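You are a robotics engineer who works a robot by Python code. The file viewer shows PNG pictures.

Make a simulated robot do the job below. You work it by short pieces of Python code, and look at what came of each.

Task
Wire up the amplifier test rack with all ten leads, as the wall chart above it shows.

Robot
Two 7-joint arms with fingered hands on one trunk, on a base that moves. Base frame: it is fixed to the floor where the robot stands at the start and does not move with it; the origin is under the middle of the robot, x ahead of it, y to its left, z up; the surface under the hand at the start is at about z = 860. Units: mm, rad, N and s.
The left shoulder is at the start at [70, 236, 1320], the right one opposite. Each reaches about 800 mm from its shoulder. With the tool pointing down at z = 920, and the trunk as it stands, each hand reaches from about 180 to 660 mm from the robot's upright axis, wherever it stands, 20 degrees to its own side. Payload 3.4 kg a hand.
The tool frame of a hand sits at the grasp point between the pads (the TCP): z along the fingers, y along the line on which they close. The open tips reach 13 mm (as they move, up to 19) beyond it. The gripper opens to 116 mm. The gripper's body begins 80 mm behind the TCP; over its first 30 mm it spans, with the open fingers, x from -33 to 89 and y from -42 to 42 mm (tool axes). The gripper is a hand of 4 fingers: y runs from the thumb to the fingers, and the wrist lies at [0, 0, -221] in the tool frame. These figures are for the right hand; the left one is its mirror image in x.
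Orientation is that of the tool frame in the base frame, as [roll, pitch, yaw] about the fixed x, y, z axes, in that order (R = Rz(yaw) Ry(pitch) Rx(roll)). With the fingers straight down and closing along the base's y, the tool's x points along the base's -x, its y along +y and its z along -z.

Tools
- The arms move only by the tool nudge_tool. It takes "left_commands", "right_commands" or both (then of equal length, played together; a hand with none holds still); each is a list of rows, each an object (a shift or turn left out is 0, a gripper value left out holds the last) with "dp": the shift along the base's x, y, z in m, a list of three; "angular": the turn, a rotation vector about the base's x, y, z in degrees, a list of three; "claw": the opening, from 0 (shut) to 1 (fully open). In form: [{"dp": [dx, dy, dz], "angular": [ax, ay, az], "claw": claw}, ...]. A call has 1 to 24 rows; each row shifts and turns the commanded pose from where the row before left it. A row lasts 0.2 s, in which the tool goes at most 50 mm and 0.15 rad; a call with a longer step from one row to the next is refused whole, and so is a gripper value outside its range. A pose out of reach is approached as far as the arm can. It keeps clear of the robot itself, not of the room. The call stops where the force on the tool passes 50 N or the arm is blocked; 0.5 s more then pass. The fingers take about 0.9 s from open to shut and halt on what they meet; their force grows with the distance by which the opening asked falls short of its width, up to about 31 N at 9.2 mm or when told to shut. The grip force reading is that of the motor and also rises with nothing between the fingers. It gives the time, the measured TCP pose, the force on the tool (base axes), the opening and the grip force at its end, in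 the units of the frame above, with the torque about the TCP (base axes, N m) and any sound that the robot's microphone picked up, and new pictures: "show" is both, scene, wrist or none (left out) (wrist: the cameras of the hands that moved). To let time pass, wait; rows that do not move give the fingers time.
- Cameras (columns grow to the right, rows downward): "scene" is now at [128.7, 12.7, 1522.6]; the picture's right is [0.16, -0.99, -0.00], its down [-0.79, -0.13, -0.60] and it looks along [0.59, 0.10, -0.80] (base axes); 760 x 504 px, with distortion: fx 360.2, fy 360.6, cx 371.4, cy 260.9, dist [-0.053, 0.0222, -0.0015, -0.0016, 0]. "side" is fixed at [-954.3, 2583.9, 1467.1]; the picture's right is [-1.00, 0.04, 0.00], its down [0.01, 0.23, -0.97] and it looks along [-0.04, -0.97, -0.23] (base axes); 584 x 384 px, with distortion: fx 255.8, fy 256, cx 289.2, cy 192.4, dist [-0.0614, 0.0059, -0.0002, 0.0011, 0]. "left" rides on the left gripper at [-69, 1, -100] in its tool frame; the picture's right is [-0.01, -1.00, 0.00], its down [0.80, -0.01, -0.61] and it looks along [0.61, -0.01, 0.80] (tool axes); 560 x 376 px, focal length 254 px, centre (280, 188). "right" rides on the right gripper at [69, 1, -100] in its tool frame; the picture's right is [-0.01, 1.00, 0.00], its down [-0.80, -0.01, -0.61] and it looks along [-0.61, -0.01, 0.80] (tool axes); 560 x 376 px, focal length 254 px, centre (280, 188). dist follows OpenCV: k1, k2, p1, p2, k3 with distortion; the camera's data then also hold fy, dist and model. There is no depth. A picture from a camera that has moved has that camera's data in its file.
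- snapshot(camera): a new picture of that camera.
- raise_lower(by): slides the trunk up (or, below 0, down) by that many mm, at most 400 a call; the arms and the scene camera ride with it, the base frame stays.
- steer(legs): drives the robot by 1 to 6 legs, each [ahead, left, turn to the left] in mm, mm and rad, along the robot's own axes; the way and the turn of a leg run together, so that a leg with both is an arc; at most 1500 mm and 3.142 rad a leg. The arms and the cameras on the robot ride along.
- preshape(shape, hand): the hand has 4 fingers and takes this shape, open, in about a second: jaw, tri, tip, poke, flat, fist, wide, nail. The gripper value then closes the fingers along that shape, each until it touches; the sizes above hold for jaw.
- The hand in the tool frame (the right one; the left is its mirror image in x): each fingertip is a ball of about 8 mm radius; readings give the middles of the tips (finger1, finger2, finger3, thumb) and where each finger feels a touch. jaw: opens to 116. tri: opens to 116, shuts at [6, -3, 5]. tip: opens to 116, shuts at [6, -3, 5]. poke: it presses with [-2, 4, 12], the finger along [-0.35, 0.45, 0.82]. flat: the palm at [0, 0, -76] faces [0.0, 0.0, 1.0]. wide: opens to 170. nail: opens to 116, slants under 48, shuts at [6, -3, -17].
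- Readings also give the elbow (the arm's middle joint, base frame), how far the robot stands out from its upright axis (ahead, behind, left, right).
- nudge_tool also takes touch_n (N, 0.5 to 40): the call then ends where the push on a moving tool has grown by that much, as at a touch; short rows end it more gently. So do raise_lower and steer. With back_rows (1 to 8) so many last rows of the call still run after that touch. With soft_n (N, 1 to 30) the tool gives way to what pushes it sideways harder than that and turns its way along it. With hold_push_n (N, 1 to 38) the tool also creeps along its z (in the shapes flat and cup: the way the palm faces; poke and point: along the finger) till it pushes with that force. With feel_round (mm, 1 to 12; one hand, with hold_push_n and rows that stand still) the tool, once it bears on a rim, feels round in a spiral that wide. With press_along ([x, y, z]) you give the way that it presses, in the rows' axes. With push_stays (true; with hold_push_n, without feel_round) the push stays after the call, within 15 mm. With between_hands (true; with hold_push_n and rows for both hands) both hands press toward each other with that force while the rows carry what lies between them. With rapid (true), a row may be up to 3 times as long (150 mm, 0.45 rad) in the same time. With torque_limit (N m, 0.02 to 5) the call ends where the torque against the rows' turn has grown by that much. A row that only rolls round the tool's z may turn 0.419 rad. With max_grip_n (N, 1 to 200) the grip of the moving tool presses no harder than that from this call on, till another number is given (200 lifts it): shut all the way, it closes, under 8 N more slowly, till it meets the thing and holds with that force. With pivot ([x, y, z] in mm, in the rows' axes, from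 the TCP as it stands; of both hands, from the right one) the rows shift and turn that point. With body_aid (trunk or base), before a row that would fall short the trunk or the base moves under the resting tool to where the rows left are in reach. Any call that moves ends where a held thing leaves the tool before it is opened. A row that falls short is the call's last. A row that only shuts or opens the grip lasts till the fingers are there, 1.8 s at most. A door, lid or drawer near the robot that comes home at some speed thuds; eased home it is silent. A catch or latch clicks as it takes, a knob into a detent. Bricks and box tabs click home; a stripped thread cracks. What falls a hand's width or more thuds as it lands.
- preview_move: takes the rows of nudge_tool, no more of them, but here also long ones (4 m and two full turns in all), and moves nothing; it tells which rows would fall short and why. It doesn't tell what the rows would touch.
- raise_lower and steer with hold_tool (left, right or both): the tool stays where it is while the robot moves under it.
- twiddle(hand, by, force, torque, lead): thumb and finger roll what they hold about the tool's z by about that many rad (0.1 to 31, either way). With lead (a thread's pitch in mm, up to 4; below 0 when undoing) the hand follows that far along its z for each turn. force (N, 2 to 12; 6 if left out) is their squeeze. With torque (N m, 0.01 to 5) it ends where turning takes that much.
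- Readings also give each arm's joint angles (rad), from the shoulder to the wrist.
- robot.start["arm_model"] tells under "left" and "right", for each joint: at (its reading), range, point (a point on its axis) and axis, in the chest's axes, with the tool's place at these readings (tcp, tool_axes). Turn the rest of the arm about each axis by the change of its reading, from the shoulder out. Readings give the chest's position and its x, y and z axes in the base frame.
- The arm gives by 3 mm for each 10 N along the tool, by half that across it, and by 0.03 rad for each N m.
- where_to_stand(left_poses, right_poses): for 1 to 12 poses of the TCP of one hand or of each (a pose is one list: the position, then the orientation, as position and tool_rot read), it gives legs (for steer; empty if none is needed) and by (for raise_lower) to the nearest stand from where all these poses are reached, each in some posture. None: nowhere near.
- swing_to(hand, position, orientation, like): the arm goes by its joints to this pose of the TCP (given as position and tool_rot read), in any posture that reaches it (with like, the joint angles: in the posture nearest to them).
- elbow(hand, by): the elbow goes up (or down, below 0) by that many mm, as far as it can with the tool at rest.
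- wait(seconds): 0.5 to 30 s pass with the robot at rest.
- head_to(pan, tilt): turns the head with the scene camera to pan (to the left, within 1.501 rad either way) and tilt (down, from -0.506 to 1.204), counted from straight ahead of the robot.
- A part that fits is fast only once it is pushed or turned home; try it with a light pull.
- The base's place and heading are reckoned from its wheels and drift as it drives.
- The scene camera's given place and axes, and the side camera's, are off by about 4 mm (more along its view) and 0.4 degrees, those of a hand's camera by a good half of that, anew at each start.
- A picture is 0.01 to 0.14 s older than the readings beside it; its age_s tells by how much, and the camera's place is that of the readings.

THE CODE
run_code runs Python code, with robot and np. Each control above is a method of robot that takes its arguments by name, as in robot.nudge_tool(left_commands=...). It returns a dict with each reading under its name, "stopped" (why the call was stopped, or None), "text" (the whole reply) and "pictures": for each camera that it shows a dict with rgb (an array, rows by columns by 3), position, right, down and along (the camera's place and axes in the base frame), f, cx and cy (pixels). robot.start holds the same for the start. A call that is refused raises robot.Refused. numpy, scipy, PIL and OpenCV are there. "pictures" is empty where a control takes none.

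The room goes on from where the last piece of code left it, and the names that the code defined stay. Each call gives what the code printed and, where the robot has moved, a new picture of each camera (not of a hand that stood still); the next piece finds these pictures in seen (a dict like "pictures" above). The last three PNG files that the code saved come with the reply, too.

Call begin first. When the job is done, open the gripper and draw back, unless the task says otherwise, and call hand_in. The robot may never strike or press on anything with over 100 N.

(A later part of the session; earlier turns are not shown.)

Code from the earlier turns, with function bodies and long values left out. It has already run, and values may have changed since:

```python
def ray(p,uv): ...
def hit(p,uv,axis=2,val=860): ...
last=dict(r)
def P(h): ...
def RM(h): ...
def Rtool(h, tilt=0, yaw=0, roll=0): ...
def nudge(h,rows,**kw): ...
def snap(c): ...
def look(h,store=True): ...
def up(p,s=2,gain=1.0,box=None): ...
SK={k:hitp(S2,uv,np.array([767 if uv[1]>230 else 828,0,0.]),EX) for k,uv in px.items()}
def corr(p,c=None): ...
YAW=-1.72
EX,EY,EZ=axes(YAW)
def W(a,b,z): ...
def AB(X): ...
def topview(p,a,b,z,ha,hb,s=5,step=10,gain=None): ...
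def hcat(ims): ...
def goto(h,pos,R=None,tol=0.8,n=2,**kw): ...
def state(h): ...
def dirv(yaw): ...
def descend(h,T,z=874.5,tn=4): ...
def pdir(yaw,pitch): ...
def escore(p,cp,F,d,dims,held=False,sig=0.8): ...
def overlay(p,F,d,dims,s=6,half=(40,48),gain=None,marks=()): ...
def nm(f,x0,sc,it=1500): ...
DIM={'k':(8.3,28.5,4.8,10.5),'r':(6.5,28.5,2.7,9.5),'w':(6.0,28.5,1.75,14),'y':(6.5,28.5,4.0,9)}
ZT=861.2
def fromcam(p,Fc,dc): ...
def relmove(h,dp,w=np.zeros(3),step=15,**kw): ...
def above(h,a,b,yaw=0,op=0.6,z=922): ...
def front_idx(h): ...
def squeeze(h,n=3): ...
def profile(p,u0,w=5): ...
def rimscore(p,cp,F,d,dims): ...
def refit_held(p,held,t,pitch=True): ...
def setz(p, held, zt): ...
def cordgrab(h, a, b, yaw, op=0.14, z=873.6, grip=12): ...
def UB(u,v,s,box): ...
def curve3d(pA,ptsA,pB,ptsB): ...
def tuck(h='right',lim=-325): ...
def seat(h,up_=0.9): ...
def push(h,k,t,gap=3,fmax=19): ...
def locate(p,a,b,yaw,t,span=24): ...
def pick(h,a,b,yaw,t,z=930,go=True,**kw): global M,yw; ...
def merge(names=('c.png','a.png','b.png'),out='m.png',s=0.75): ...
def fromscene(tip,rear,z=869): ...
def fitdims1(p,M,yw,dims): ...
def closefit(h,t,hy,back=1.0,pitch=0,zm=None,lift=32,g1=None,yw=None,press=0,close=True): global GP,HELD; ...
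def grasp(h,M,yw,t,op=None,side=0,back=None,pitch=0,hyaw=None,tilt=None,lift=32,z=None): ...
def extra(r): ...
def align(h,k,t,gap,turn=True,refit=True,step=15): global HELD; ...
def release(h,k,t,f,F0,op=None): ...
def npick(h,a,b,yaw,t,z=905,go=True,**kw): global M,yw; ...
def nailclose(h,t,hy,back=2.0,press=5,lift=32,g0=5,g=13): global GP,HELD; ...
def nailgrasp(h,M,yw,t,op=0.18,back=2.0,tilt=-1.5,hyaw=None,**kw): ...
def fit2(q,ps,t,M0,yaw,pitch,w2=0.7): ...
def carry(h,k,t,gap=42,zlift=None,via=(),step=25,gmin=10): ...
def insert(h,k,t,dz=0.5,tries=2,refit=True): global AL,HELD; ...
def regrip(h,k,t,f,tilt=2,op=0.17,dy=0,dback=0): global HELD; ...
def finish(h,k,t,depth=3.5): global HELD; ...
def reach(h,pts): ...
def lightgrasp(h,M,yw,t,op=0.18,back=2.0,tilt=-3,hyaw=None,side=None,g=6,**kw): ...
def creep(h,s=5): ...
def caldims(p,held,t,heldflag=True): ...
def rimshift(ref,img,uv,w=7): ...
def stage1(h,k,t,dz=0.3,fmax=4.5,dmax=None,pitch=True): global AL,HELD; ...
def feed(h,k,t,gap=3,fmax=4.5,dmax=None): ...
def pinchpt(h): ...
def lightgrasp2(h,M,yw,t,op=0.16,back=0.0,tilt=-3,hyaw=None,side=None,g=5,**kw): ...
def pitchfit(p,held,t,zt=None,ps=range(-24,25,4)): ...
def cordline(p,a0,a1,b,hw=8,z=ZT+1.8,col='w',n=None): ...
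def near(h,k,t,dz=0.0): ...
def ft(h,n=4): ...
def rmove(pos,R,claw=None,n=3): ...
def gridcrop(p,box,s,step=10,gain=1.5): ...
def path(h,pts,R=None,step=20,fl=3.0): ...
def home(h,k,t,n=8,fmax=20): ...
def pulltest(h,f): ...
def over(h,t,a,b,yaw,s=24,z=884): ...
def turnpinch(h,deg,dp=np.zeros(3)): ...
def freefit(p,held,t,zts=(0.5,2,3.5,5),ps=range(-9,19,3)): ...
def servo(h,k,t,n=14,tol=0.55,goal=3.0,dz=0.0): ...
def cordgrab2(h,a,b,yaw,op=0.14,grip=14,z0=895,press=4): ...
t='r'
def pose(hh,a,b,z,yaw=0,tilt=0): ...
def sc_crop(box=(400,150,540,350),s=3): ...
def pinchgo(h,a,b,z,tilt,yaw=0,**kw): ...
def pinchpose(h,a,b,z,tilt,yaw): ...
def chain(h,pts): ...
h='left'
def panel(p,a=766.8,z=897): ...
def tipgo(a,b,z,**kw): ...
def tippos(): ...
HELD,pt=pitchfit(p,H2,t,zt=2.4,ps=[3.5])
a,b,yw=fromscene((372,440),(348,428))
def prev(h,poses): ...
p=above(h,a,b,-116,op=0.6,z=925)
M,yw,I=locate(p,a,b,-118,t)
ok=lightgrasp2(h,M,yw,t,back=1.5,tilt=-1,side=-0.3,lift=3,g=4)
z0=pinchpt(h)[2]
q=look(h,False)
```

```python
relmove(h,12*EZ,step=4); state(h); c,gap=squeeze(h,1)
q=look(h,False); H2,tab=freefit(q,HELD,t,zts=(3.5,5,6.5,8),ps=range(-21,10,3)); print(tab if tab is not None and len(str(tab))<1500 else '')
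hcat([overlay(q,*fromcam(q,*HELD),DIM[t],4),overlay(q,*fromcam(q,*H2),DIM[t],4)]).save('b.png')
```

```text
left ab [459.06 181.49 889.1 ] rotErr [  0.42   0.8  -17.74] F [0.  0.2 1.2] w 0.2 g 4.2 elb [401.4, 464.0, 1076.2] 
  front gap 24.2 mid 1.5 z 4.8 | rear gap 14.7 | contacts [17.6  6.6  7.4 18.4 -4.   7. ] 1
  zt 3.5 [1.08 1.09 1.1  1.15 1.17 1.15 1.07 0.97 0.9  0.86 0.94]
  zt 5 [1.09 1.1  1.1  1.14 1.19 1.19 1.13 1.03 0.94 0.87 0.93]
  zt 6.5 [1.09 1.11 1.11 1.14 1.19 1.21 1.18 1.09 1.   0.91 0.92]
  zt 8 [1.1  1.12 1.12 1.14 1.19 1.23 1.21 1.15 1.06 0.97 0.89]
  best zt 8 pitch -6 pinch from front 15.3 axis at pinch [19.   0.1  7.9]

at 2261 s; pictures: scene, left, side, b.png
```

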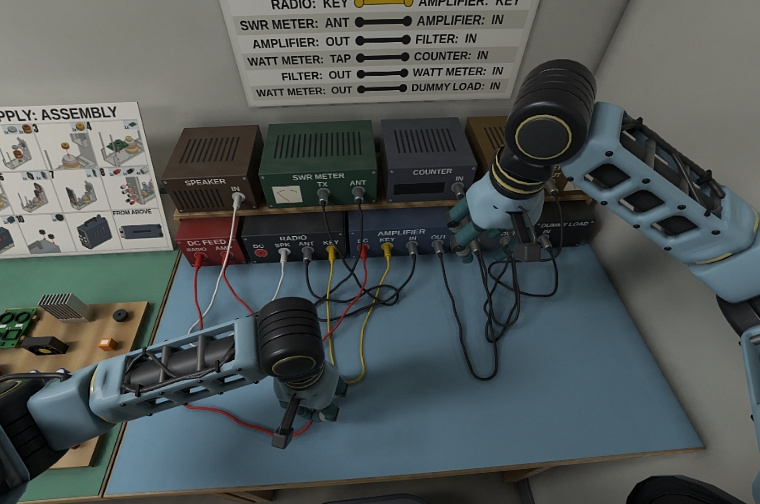

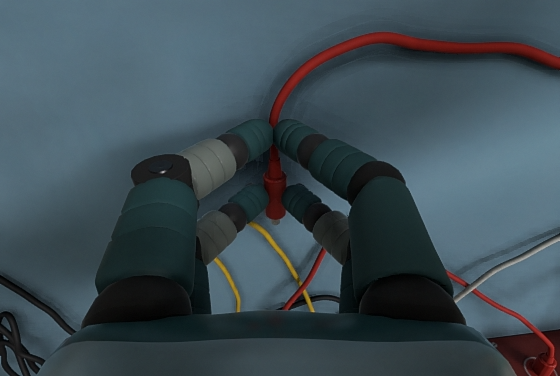

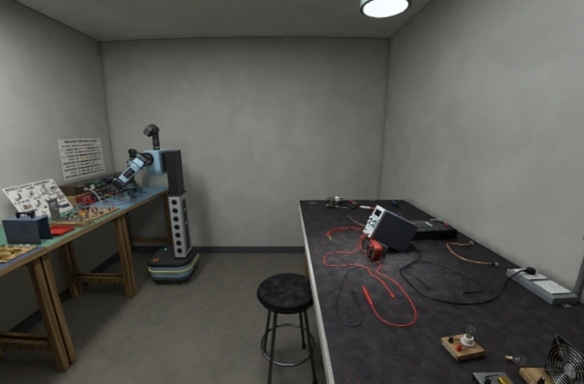

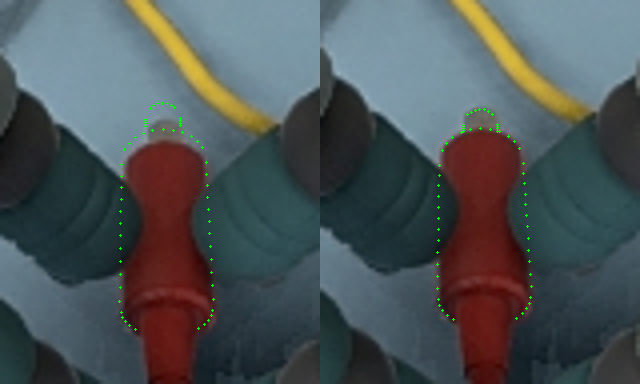

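```python
HELD=H2
pinchgo(h,510,165,882,-1,-18,step=10); state(h); squeeze(h,1)
q=look(h,False); topview(q,545,155,863.3,50,45,7).save('a.png')
q=over(h,t,535,155.5,-18,s=23,z=880); state(h)
```

```text
left ab [492.71 169.98 887.1 ] rotErr [ -0.     1.11 -17.79] F [-0.3  0.3  0.3] w 0.2 g 3.8 elb [413.5, 447.2, 1082.6] 
  front gap 24.2 mid 1.5 z 4.8 | rear gap 14.7 | contacts [17.4  7.3  6.7 18.6 -4.3  6.8] 1
[10.93  0.81  6.72]
[534.69 156.84 879.44] [ 0.94 -0.3  -0.14]
  front gap 24.2 mid 1.5 z 4.8 | rear gap 14.7 | contacts [18.1  6.8  6.9 19.3 -3.7  7.3] 1
left ab [524.39 160.91 887.2 ] rotErr [  0.63   1.93 -18.08] F [-0.7  0.5 -0.2] w 0.2 g 3.9 elb [425.4, 429.8, 1084.9]
at 2265 s; pictures: scene, left, side, a.png, b.png
```

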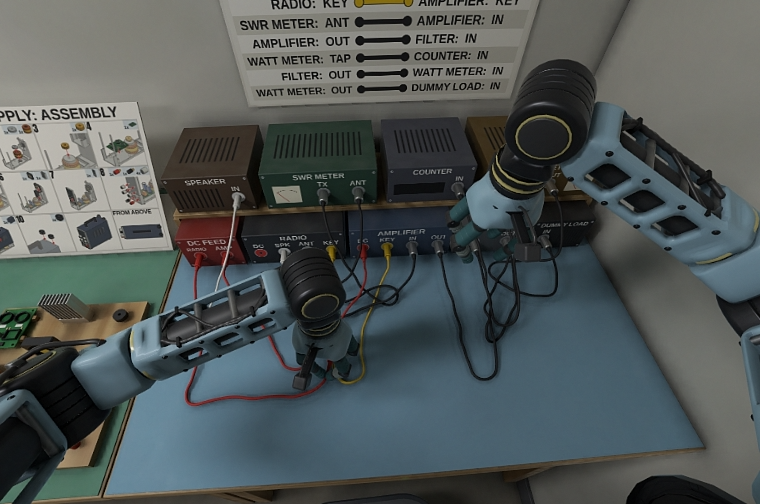

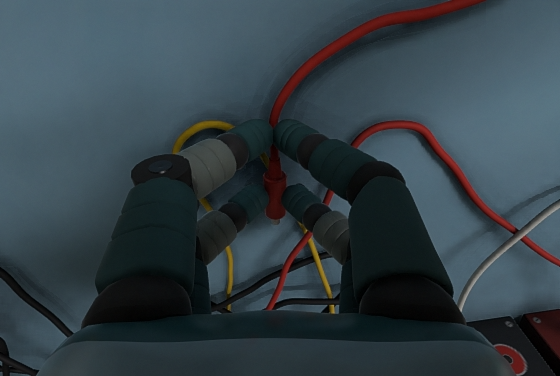

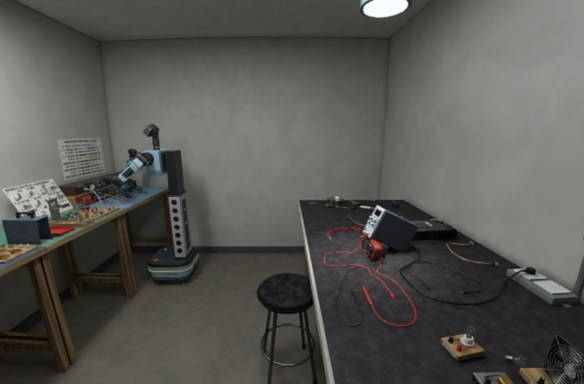

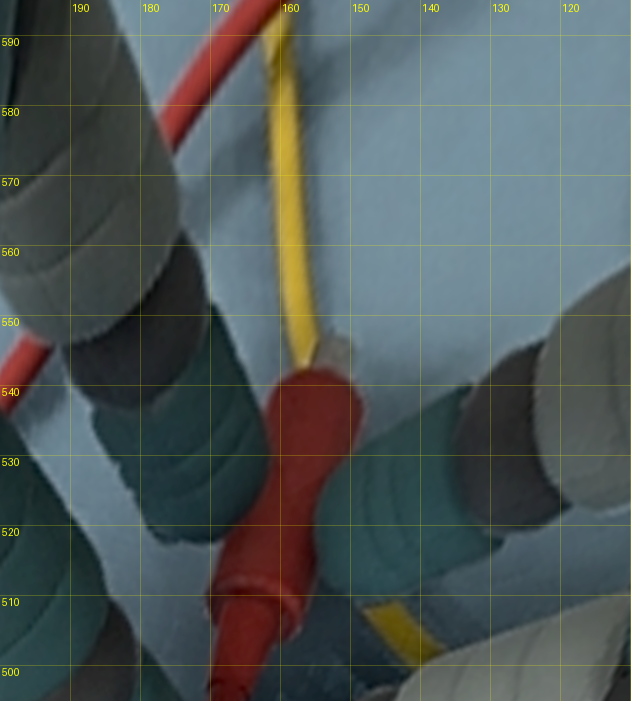

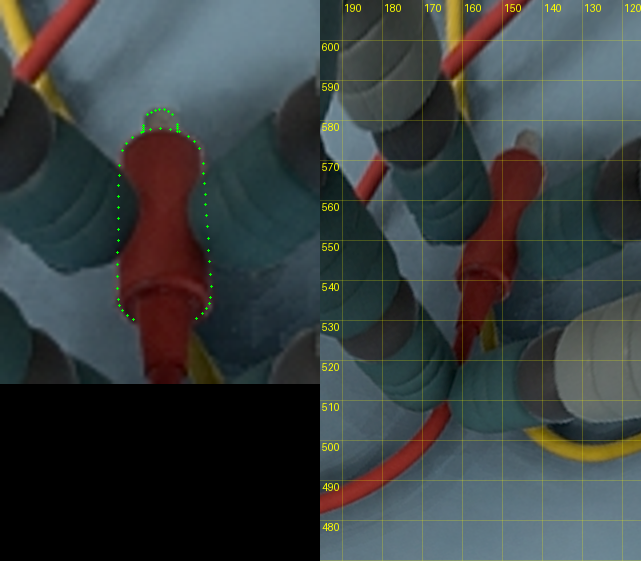

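```python
relmove(h,-1.6*EY); state(h)
descend(h,P(h).copy(),879,1.5)
q1=look(h,False)
nudge(h,[{'claw':0.125},{},{}]); state(h)
q2=look(h,False)
hcat([up(q1,3,1.5,(200,100,360,290)),up(q2,3,1.5,(200,100,360,290))]).save('a.png')
topview(q2,535,155,868,45,40,8).save('b.png'); print(AB(pinchpt(h)))
```

```text
left ab [524.82 159.82 887.7 ] rotErr [  0.64   1.93 -18.14] F [ 0.7  0.1 -0.3] w 0.2 g 4.2 elb [425.1, 424.3, 1082.3] 
left ab [525.88 157.75 879.4 ] rotErr [  0.64   1.93 -18.14] F [0.3 0.1 0.8] w 0.2 g 3.9 elb [425.9, 423.8, 1084.2] stopped in row 3 (left hand): the force on the tool changed by as much as was asked; the commanded pose now lies on the row's line, as far along as the tool got
left ab [524.78 157.72 879.  ] rotErr [  0.63   1.93 -18.08] F [ 0.3  0.1 -0.5] w 15.2 g 0.1 elb [424.1, 424.0, 1081.5] 
[542.69 151.89 873.84]
at 2271 s; pictures: scene, left, side, a.png, b.png
```

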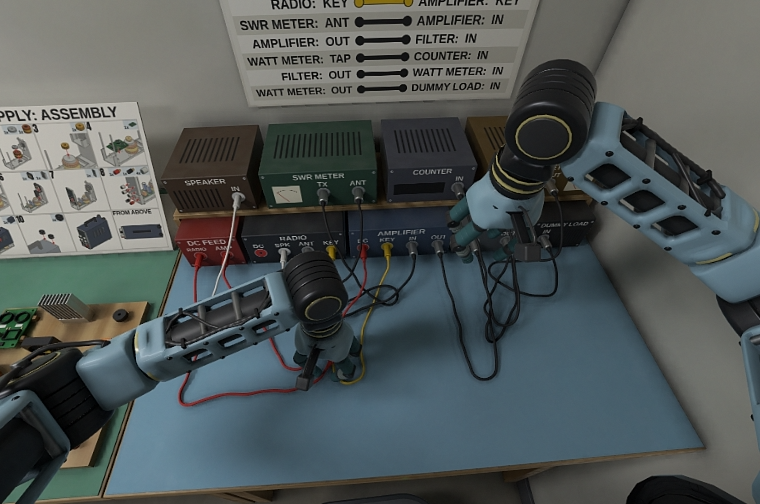

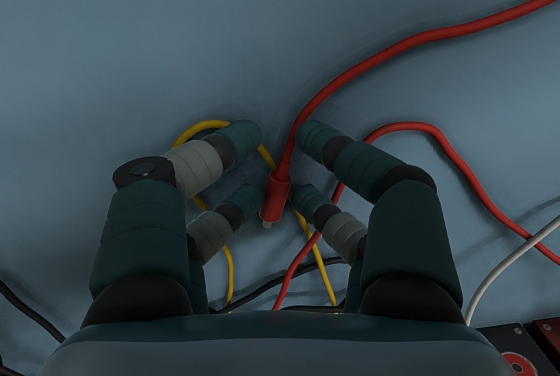

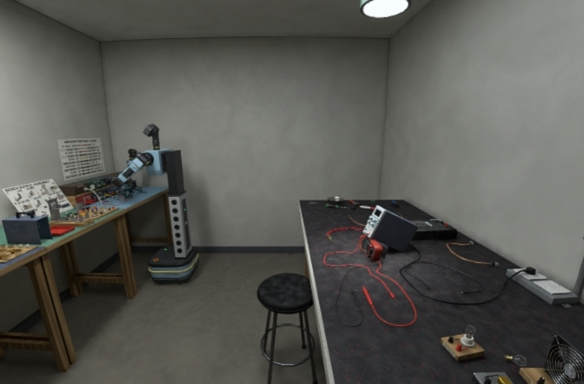

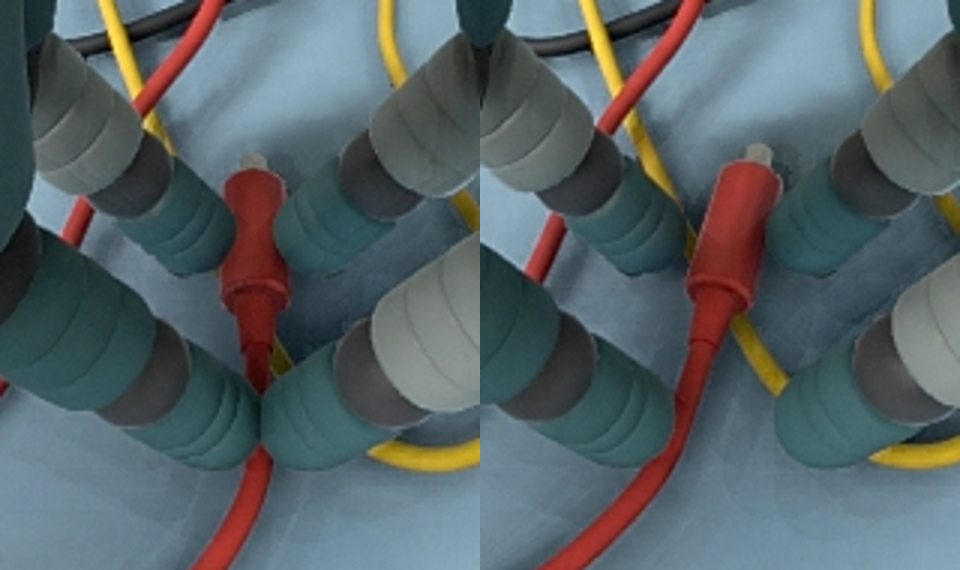

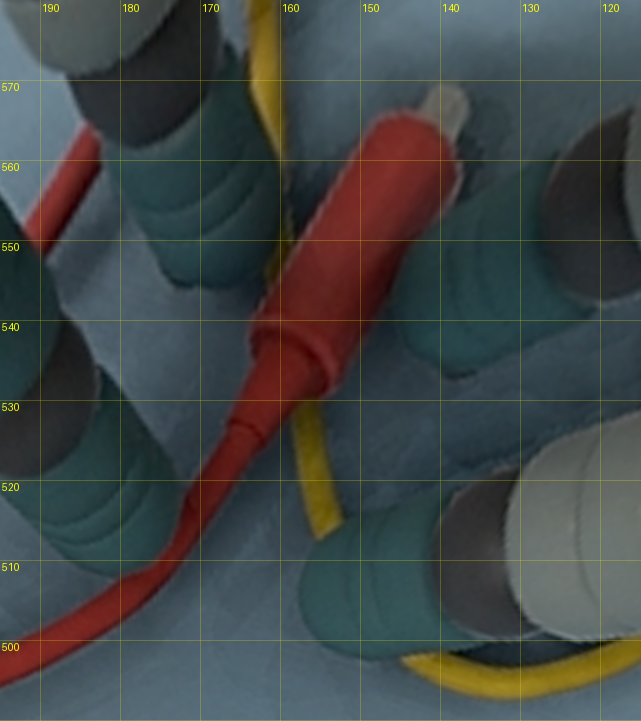

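```python
cp=corr(q2);dims=DIM[t]
res=[]
for pt in(-12,-8,-4,0,4):
    for zm in(ZT+7.5,ZT+8.5,ZT+9.5,ZT+10.5):
        s_=nm(lambda x:-escore(q2,cp,W(x[0],x[1],zm)+14.2*pdir(x[2],pt),pdir(x[2],pt),dims,True,0.8),np.array([545,152,-31.]),[1,1,2],150)
        res.append((-s_.fun,pt,zm,*s_.x))
res.sort(reverse=True)
for r_ in res[:6]: print(np.round(r_,2))
sc,pt,zm,ma,mb,my=res[0]
hcat([overlay(q2,W(ma,mb,zm)+14.2*pdir(my,pt),pdir(my,pt),dims,5),topview(q2,540,155,863.3,45,35,6)]).save('a.png')
tp=np.array(last[h+'_fingertips']); print(tp); print([np.round(AB(P(h)+RM(h)@x),1) for x in tp])
```

```text
[  1.18   0.   870.7  545.47 151.79 -31.64]
[  1.18   0.   869.7  546.26 151.48 -31.64]
[  1.18   0.   871.7  544.74 152.04 -31.59]
[  1.17   0.   868.7  547.03 151.13 -31.41]
[  1.16   4.   868.7  546.61 151.34 -31.9 ]
[  1.16  -4.   871.7  545.24 151.86 -31.42]
[[-19.2  15.2   5.5]
 [ 18.9  15.3   4.5]
 [ 18.5 -15.5   4.7]
 [-18.9 -16.4   4.4]]
[array([501.6, 149.3, 874.1]), array([537.8, 137.4, 873.8]), array([547. , 166.8, 873.7]), array([511.8, 179.2, 875.3])]
at 2271 s; pictures: a.png
```

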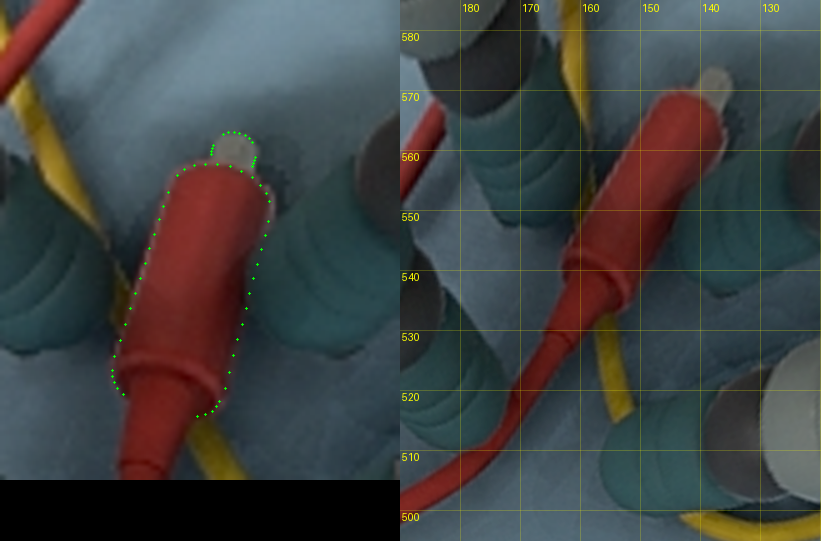

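```python
turnpinch(h,-8,-2.0*EX+2.6*EY); state(h); print(AB(pinchpt(h)))
descend(h,P(h).copy(),875,1.5)
q2=look(h,False)
def fitlying(q,x0,pts=(-8,-4,0,4),zms=(8.5,9.5)):
    cp=corr(q);dims=DIM[t];res=[]
    for pt in pts:
        for zm in zms:
            zm=ZT+zm;x=np.array(x0,float)
            for sig in(1.5,0.8):
                s_=nm(lambda x:-escore(q,cp,W(x[0],x[1],zm)+14.2*pdir(x[2],pt),pdir(x[2],pt),dims,True,sig),x,[1,1,2],120);x=s_.x
            res.append((-s_.fun,pt,zm,*s_.x))
    res.sort(reverse=True)
    for r_ in res[:3]: print(np.round(r_,2))
    sc,pt,zm,ma,mb,my=res[0]; pp=AB(pinchpt(h)); dv=np.array([np.cos(np.radians(my)),np.sin(np.radians(my))]); e=pp[:2]-[ma,mb]
    print('pinch from front',round(14.2-e@dv,1),'pinch left of axis',round(dv[0]*e[1]-dv[1]*e[0],1))
    hcat([overlay(q,W(ma,mb,zm)+14.2*pdir(my,pt),pdir(my,pt),dims,5),topview(q,540,155,863.3,45,35,6)]).save('a.png'); return res[0]
rr=fitlying(q2,[545,152,-32])
```

```text
left ab [522.68 164.56 879.4 ] rotErr [  0.74   2.02 -26.1 ] F [-0.1 -0.1  0.3] w 15.1 g 0.0 elb [423.8, 432.8, 1087.6] 
[539.59 156.29 874.2 ]
left ab [524.91 163.72 874.1 ] rotErr [  0.77   2.13 -26.1 ] F [-0.5  0.   0.2] w 15.1 g 0.0 elb [426.4, 427.3, 1085.0] 
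[  1.17   4.   870.7  547.18 151.59 -42.96]
[  1.15   4.   869.7  548.13 151.   -42.87]
[  1.1    0.   870.7  547.81 151.07 -42.34]
pinch from front 20.8 pinch left of axis -0.9
at 2279 s; pictures: scene, left, side, a.png
```

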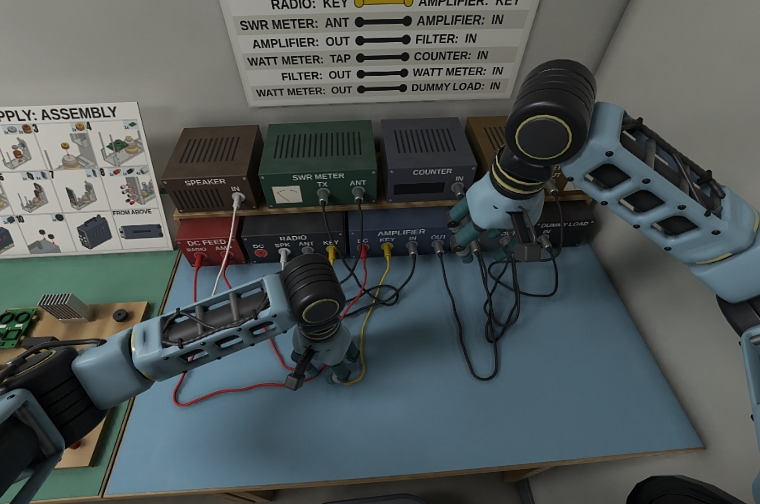

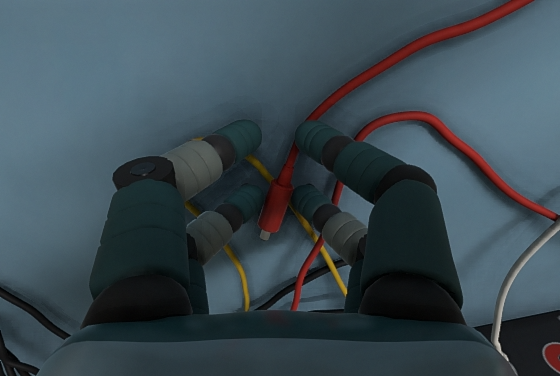

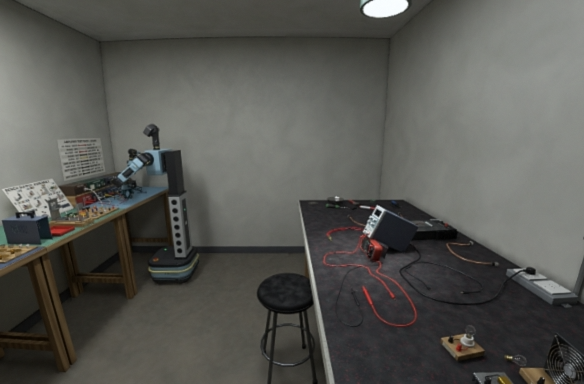

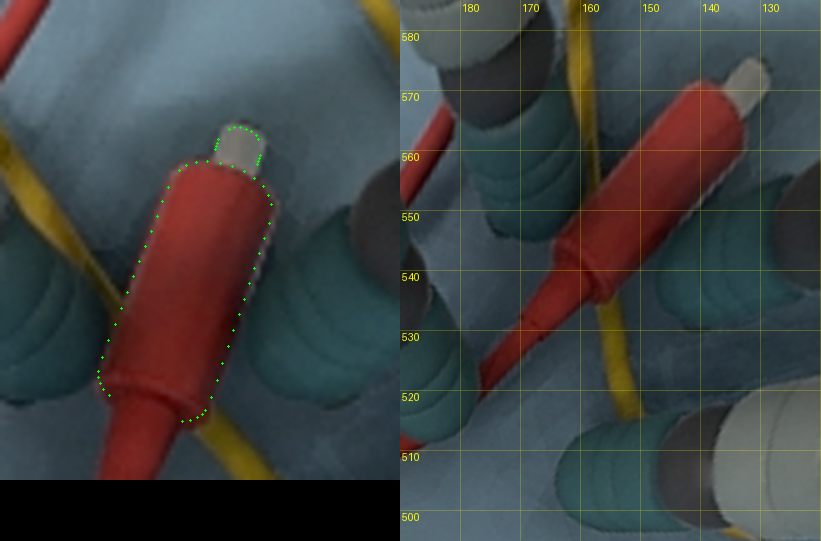

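```python
relmove(h,1.0*dirv(-26)); 
r=nudge(h,[{'dp':[0,0,-0.0007]}]*4,touch_n=2); state(h)
g3=look(h,False)
nudge(h,[{'claw':0},{},{},{}],max_grip_n=4); state(h); squeeze(h,2)
q2=look(h,False); rr=fitlying(q2,[547,152,-30],pts=(-4,0,4,8))
```

```text
left ab [525.31 163.63 873.7 ] rotErr [  0.89   2.34 -26.1 ] F [-0.6  1.2  1. ] w 14.7 g 0.2 elb [426.4, 427.4, 1088.6] stopped in row 4 (left hand): the force on the tool changed by as much as was asked; the commanded pose now lies on the row's line, as far along as the tool got
left ab [524.75 162.32 876.7 ] rotErr [  0.82   2.29 -26.1 ] F [ 0.2  0.1 -0.9] w 8.4 g 4.6 elb [426.4, 427.4, 1088.6] 
  front gap 24.6 mid 0.2 z 3.8 | rear gap 14.8 | contacts [20.4   6.7   4.25 16.95 -6.2   4.4 ] 2
[  1.18   8.   870.7  547.88 150.81 -35.51]
[  1.18   8.   869.7  548.7  150.43 -35.73]
[  1.16   4.   870.7  548.44 150.53 -35.38]
pinch from front 21.1 pinch left of axis -0.9
at 2290 s; pictures: scene, left, side, a.png
```

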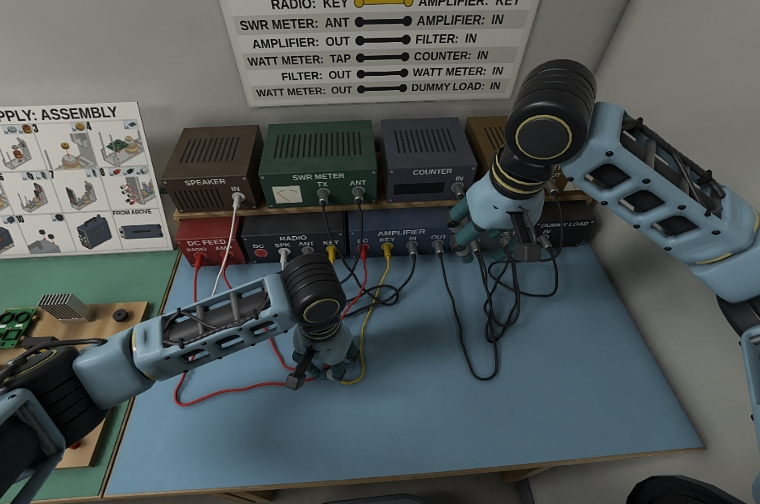

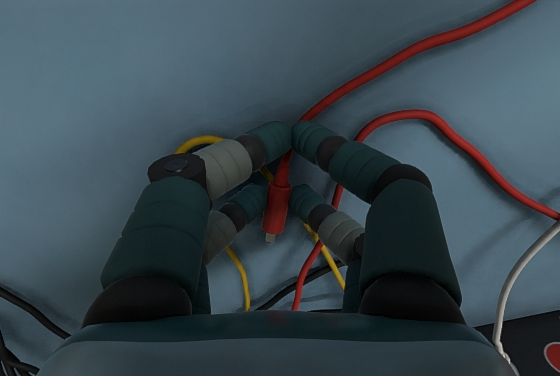

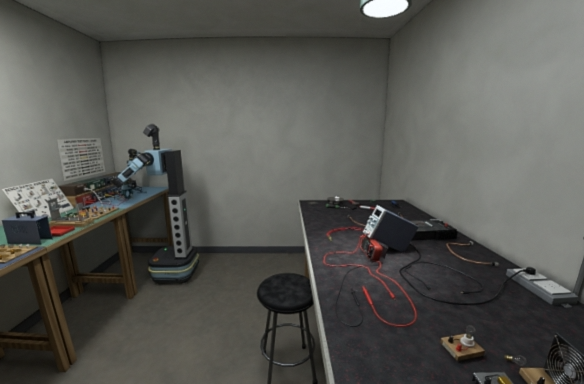

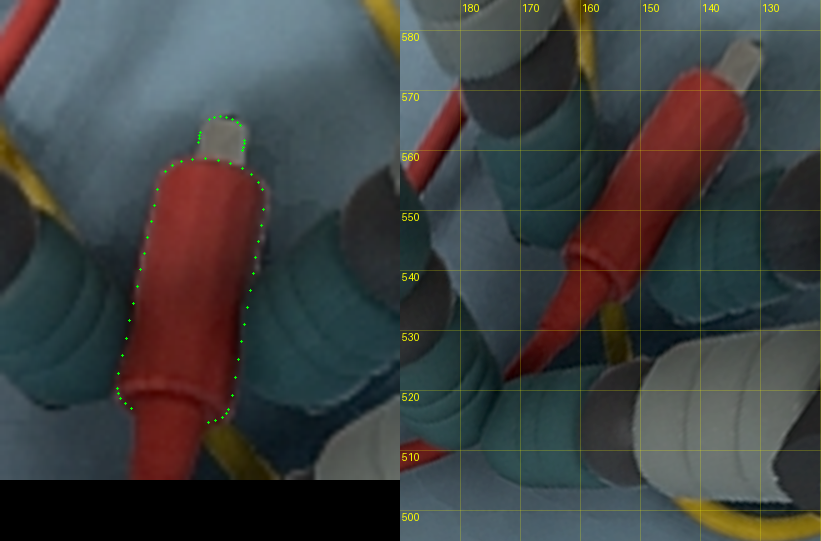

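```python
nudge(h,[{'claw':0.1},{},{}]); state(h)
relmove(h,1.2*dirv(-28)); 
r=descend(h,P(h).copy(),873.6,2.5)
nudge(h,[{},{}]); state(h)
g3=look(h,False); rr=fitlying(g3,[547,152,-36],pts=(-4,0,4,8))
```

```text
left ab [524.8  164.02 875.1 ] rotErr [  0.82   2.29 -26.1 ] F [-0.9  0.2  1.4] w 11.4 g 0.0 elb [428.9, 429.6, 1085.7] 
left ab [525.99 164.25 873.3 ] rotErr [  0.82   2.29 -26.1 ] F [0.6 0.8 1.4] w 12.9 g 0.1 elb [422.4, 427.1, 1086.5] 
left ab [525.99 164.35 873.5 ] rotErr [  0.82   2.29 -26.1 ] F [0.3 0.7 1.5] w 9.3 g 0.1 elb [422.4, 427.1, 1086.5] 
[  1.18   8.   870.7  548.05 152.1  -36.01]
[  1.17   8.   869.7  548.9  151.62 -36.02]
[  1.14   4.   870.7  548.57 151.77 -35.94]
pinch from front 20.5 pinch left of axis 0.0
at 2297 s; pictures: scene, left, side, a.png
```

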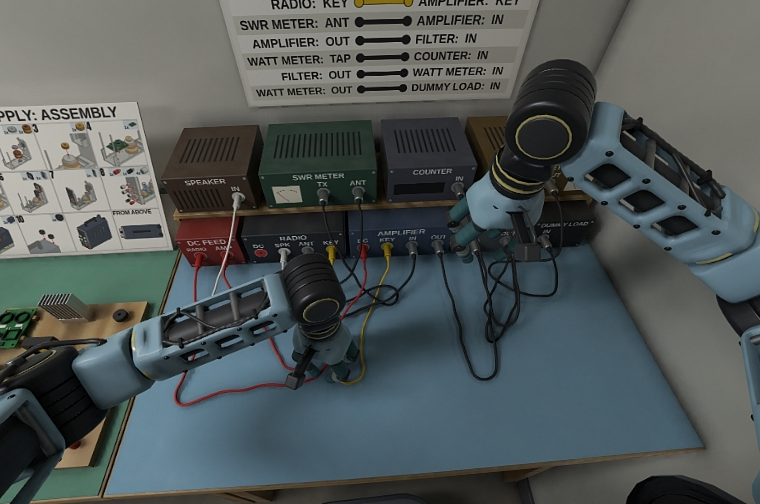

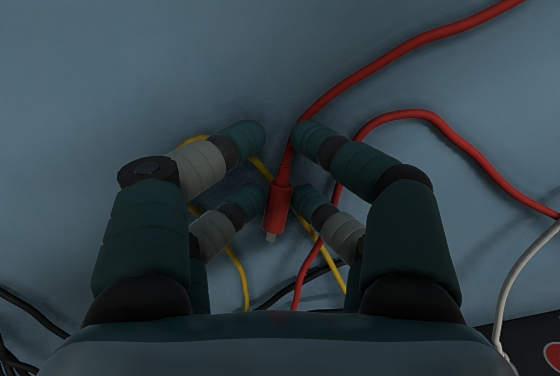

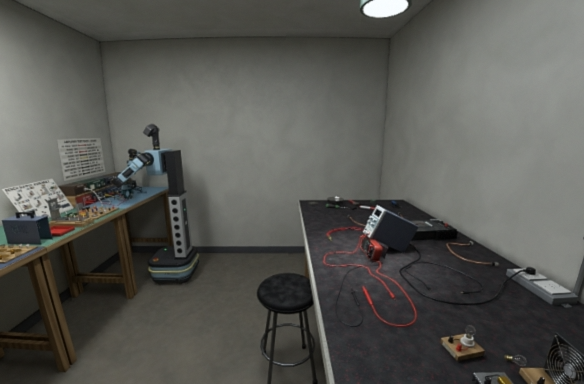

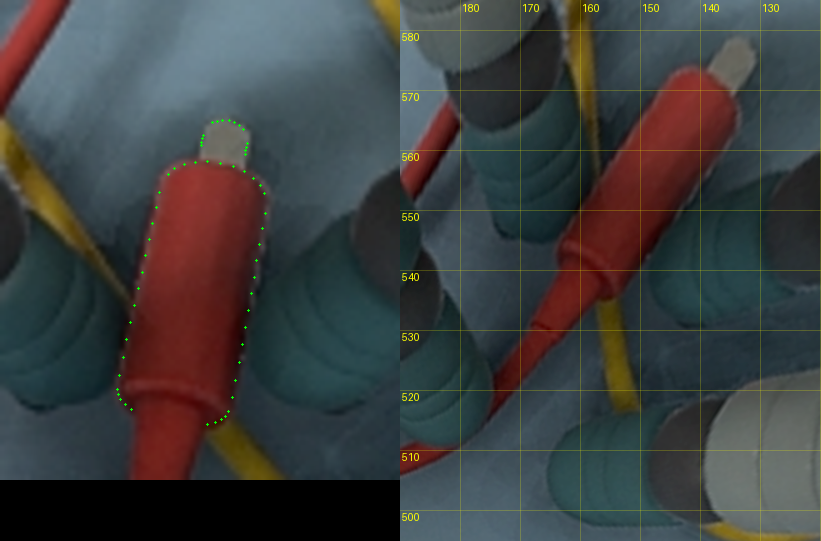

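```python
ok=closefit(h,t,-26,back=6,pitch=6,zm=ZT+10,lift=28,g1=g3,yw=-35); print(ok); state(h)
p=look(h,False); H2,tab=freefit(p,HELD,t)
hcat([overlay(p,*fromcam(p,*H2),DIM[t],5),up(p,3,1.5,(200,100,360,260))]).save('b.png')
```

```text
mid in tool [26.18  0.69  1.2 ] yaw in hand 0.3 score 1.15 grip 30.8
  front gap 21.2 mid 1.2 z 4.5 | rear gap 6.9 | contacts [18.9   6.2   4.   19.12 -5.97  3.83] 4
  z by touch 5.9 grip 31.0
  shift on lifting (0, 0)
  refit [ 0.01 -0.03 -0.1   0.01] 1.189 1.19 pitch 6.0
True
left ab [527.72 163.31 902.6 ] rotErr [  0.82   2.29 -26.1 ] F [-1.3  0.2  1.2] w 0.0 g 31.0 elb [431.8, 430.0, 1091.1] 
  zt 0.5 [1.   1.05 1.09 1.11 1.14 1.17 1.21 1.23 1.22 1.19]
  zt 2 [1.   1.04 1.08 1.11 1.13 1.15 1.19 1.22 1.23 1.22]
  zt 3.5 [1.   1.03 1.07 1.09 1.12 1.14 1.17 1.19 1.21 1.21]
  zt 5 [1.   1.02 1.05 1.08 1.1  1.13 1.16 1.18 1.18 1.19]
  best zt 0.5 pitch 12 pinch from front 16.7 axis at pinch [19. -1.  1.]
at 2303 s; pictures: scene, left, side, a.png, b.png
```

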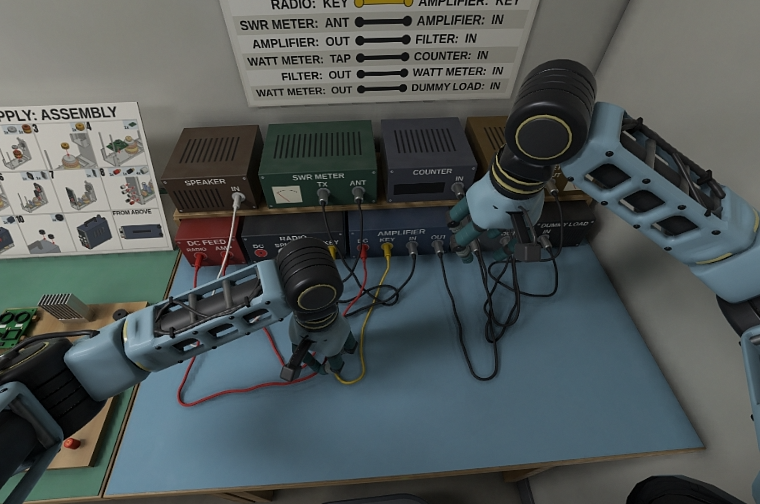

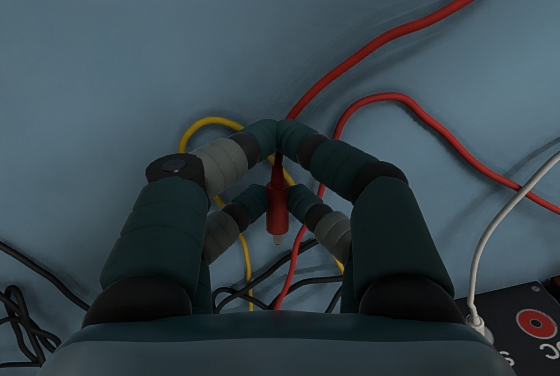

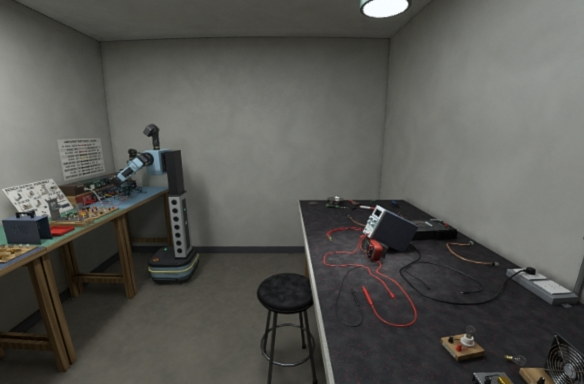

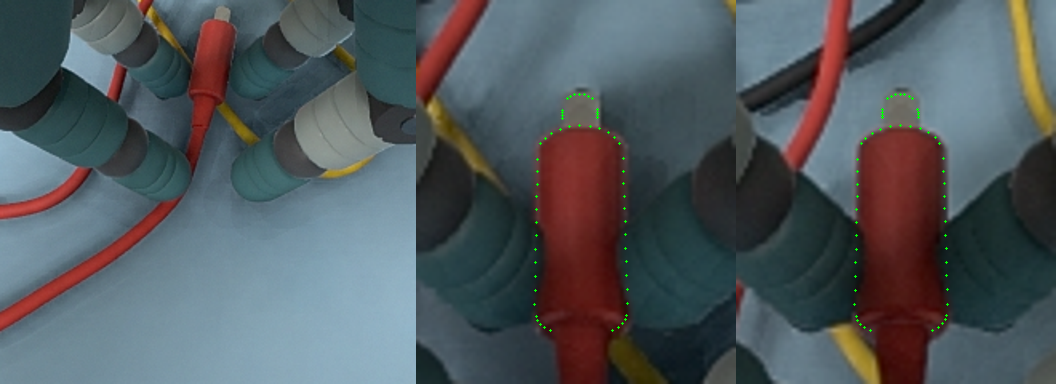

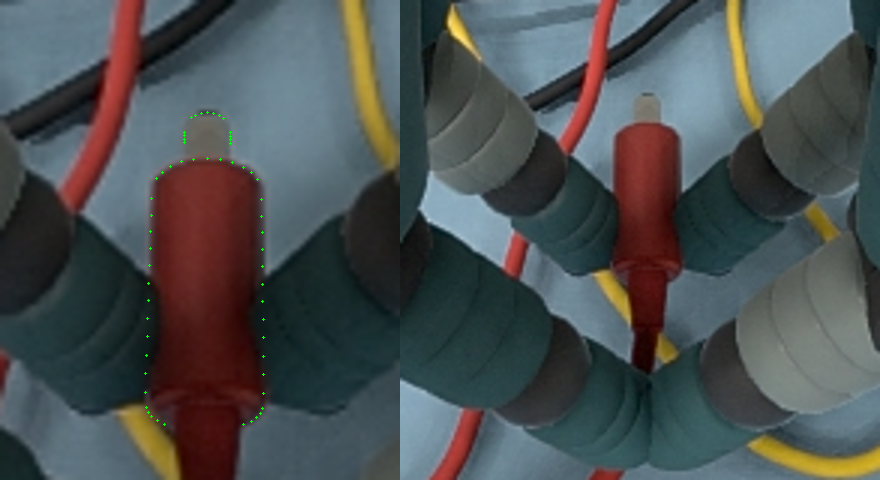

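```python
HELD=H2
ok=path(h,[(480,190,903)],Rtool(h,-1,YAW-20),step=15)
ok=ok and path(h,[(465,235,903)],Rtool(h,-1,YAW-5),step=15)
ok=ok and path(h,[(475,262,903),(515,268,903)],Rtool(h,-1,YAW+3),step=15)
squeeze(h,1); q=look(h,False); topview(q,575,265,863.3,60,55,6).save('a.png')
s=snap('scene'); topview(s,560,280,863,230,220,2,step=50).save('b.png')
```

```text
left ab [478.4  190.47 902.8 ] rotErr [ -0.03   0.59 -20.2 ] F [ 0.9  0.5 -0.9] w 0.0 g 31.1 elb [399.9, 470.5, 1086.4] 
left ab [464.49 234.87 902.9 ] rotErr [-0.01  1.09 -5.02] F [-0.8 -0.2 -1. ] w 0.0 g 31.1 elb [376.4, 509.0, 1093.9] 
left ab [513.49 266.03 901.8 ] rotErr [-0.09  1.26  3.35] F [ 0.6 -0.6  0. ] w 0.0 g 30.9 elb [374.9, 518.3, 1102.1] 
  front gap 21.2 mid 1.2 z 4.5 | rear gap 6.9 | contacts [19.2  5.8  3.5 18.9 -6.1  3.6] 1
at 2310 s; pictures: scene, left, side, a.png, b.png
```

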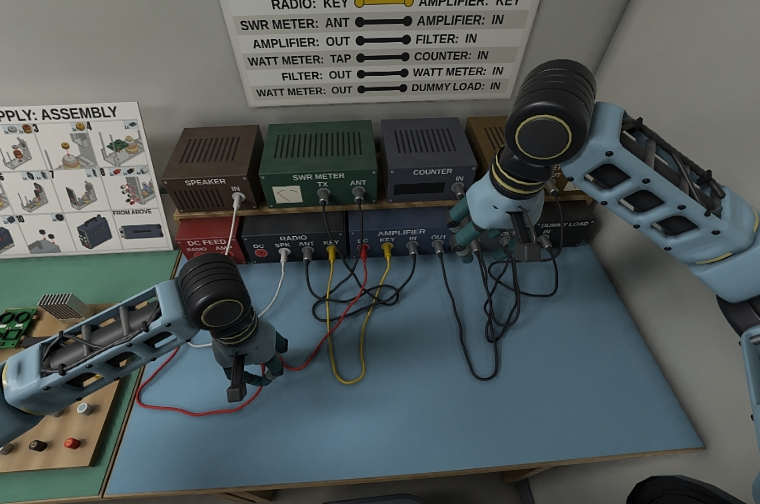

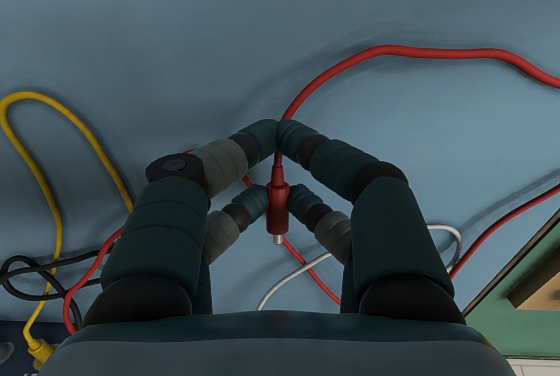

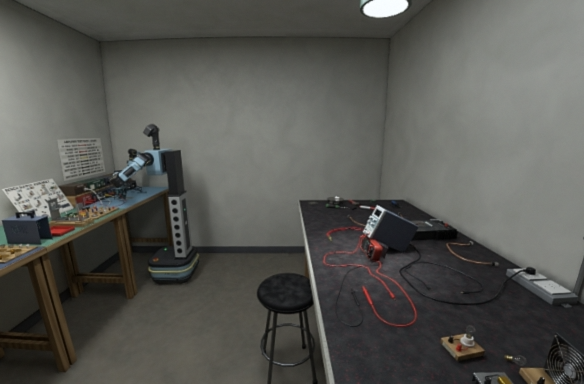

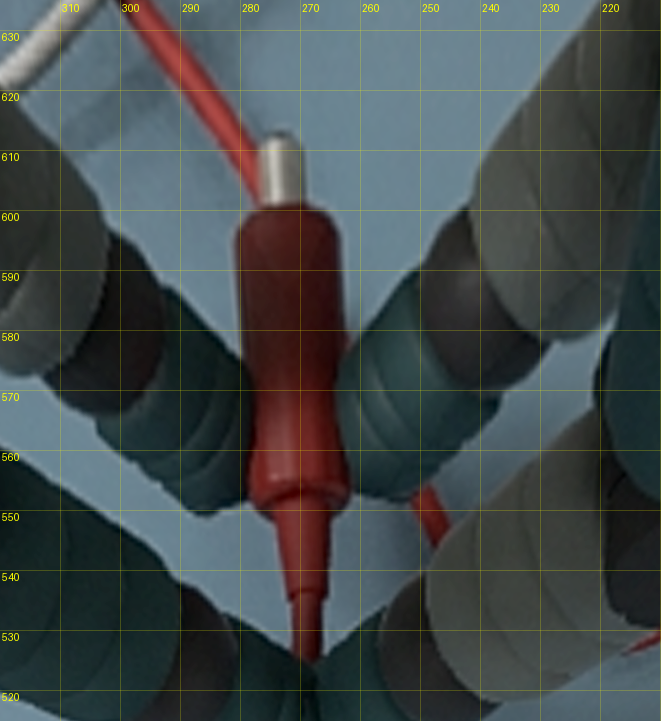

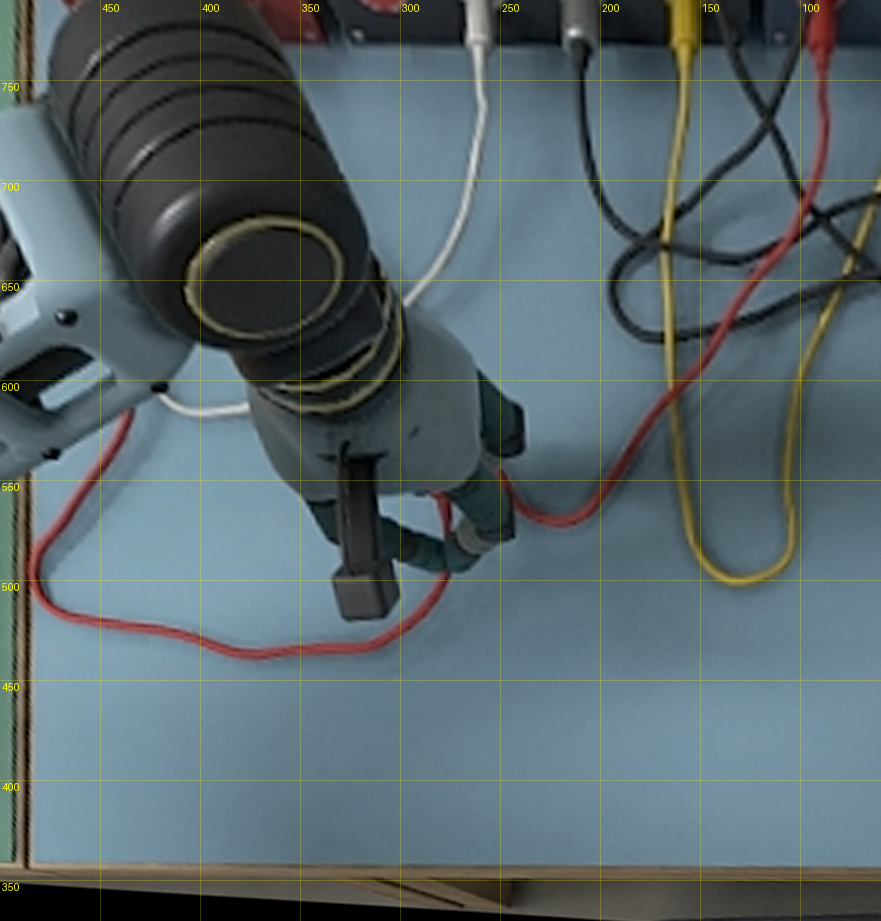

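```python
gridcrop(s,(230,180,360,280),7,step=10).save('a.png')
print(DIM[t],AB(SK['RADIO_DC']),AB(SK['RADIO_SPK']),AB(SK['FEED_RADIO']))
```

```text
(np.float64(6.31791368801493), np.float64(28.546679557971217), np.float64(2.7), np.float64(9.051087762192566)) [766.3  299.63 896.8 ] [766.8  253.91 896.8 ] [767.1 423.  896.8]
at 2310 s; pictures: a.png
```

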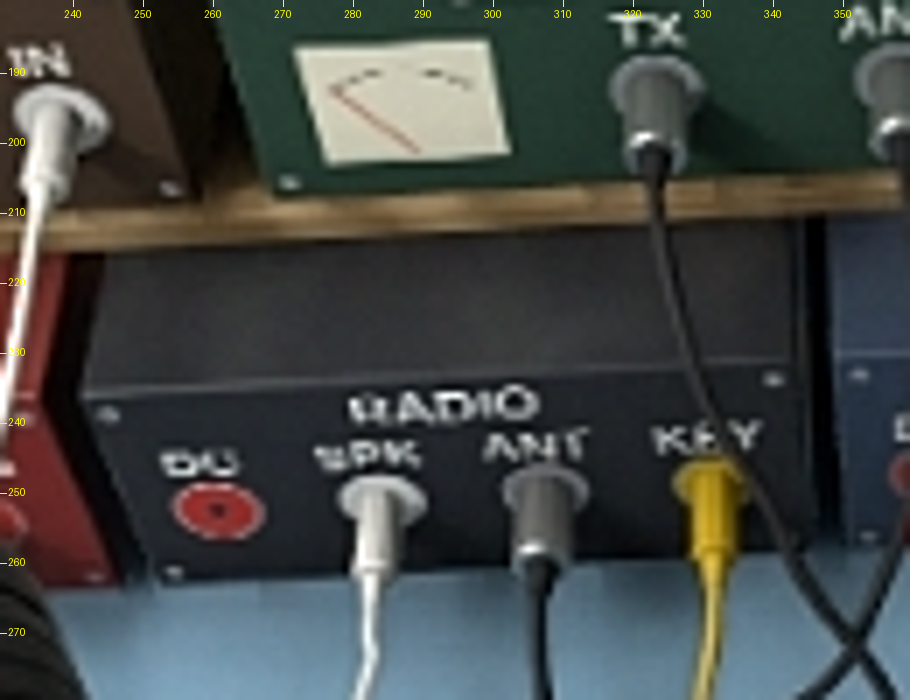

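```python
def hita(p,uv,a):
    v=ray(p,uv);o=np.array(p['position'],float); return AB(o+v*(a-o@EX)/(v@EX))
R0_=AB(hit(s,(261,252.5),2,896.8)); print(R0_)
print('top edge',hita(s,(255,235.2),R0_[0]),'bottom',hita(s,(263,262.6),R0_[0]))
print('shelf front',[hita(s,(256,y_),R0_[0]+55) for y_ in(209,214)])
p=look(h,False)
for zt in(0.5,1.5,2.5,3.5):
    Hh,pt=pitchfit(p,HELD,t,zt,ps=range(4,21,2)); F,d=fromcam(p,*Hh); Ft=(F-p['tcp'])@p['Rt']; print(zt,pt,np.round(Ft,1),np.round(d@p['Rt'],3))
```

```text
[767.18 298.53 896.8 ]
top edge [767.18 297.58 949.07] bottom [767.18 302.26 863.63]
shelf front [array([822.18, 298.41, 965.92]), array([822.18, 301.76, 952.38])]
  pitch scores 4:1.244 6:1.282 8:1.327 10:1.365 12:1.381 14:1.383 16:1.364 18:1.341 20:1.300
0.5 14 [41.1 -2.  -2.9] [ 0.97  0.   -0.24]
  pitch scores 4:1.231 6:1.266 8:1.307 10:1.345 12:1.367 14:1.378 16:1.374 18:1.361 20:1.337
1.5 14 [42.1 -2.  -1.9] [ 0.97  0.01 -0.24]
  pitch scores 4:1.216 6:1.251 8:1.290 10:1.324 12:1.345 14:1.362 16:1.368 18:1.362 20:1.353
2.5 16 [42.7 -2.1 -1.4] [ 0.96  0.   -0.28]
  pitch scores 4:1.202 6:1.235 8:1.274 10:1.306 12:1.324 14:1.340 16:1.350 18:1.350 20:1.346
3.5 16 [43.8 -2.1 -0.4] [ 0.96 -0.   -0.28]
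at 2310 s; pictures: scene, side
```

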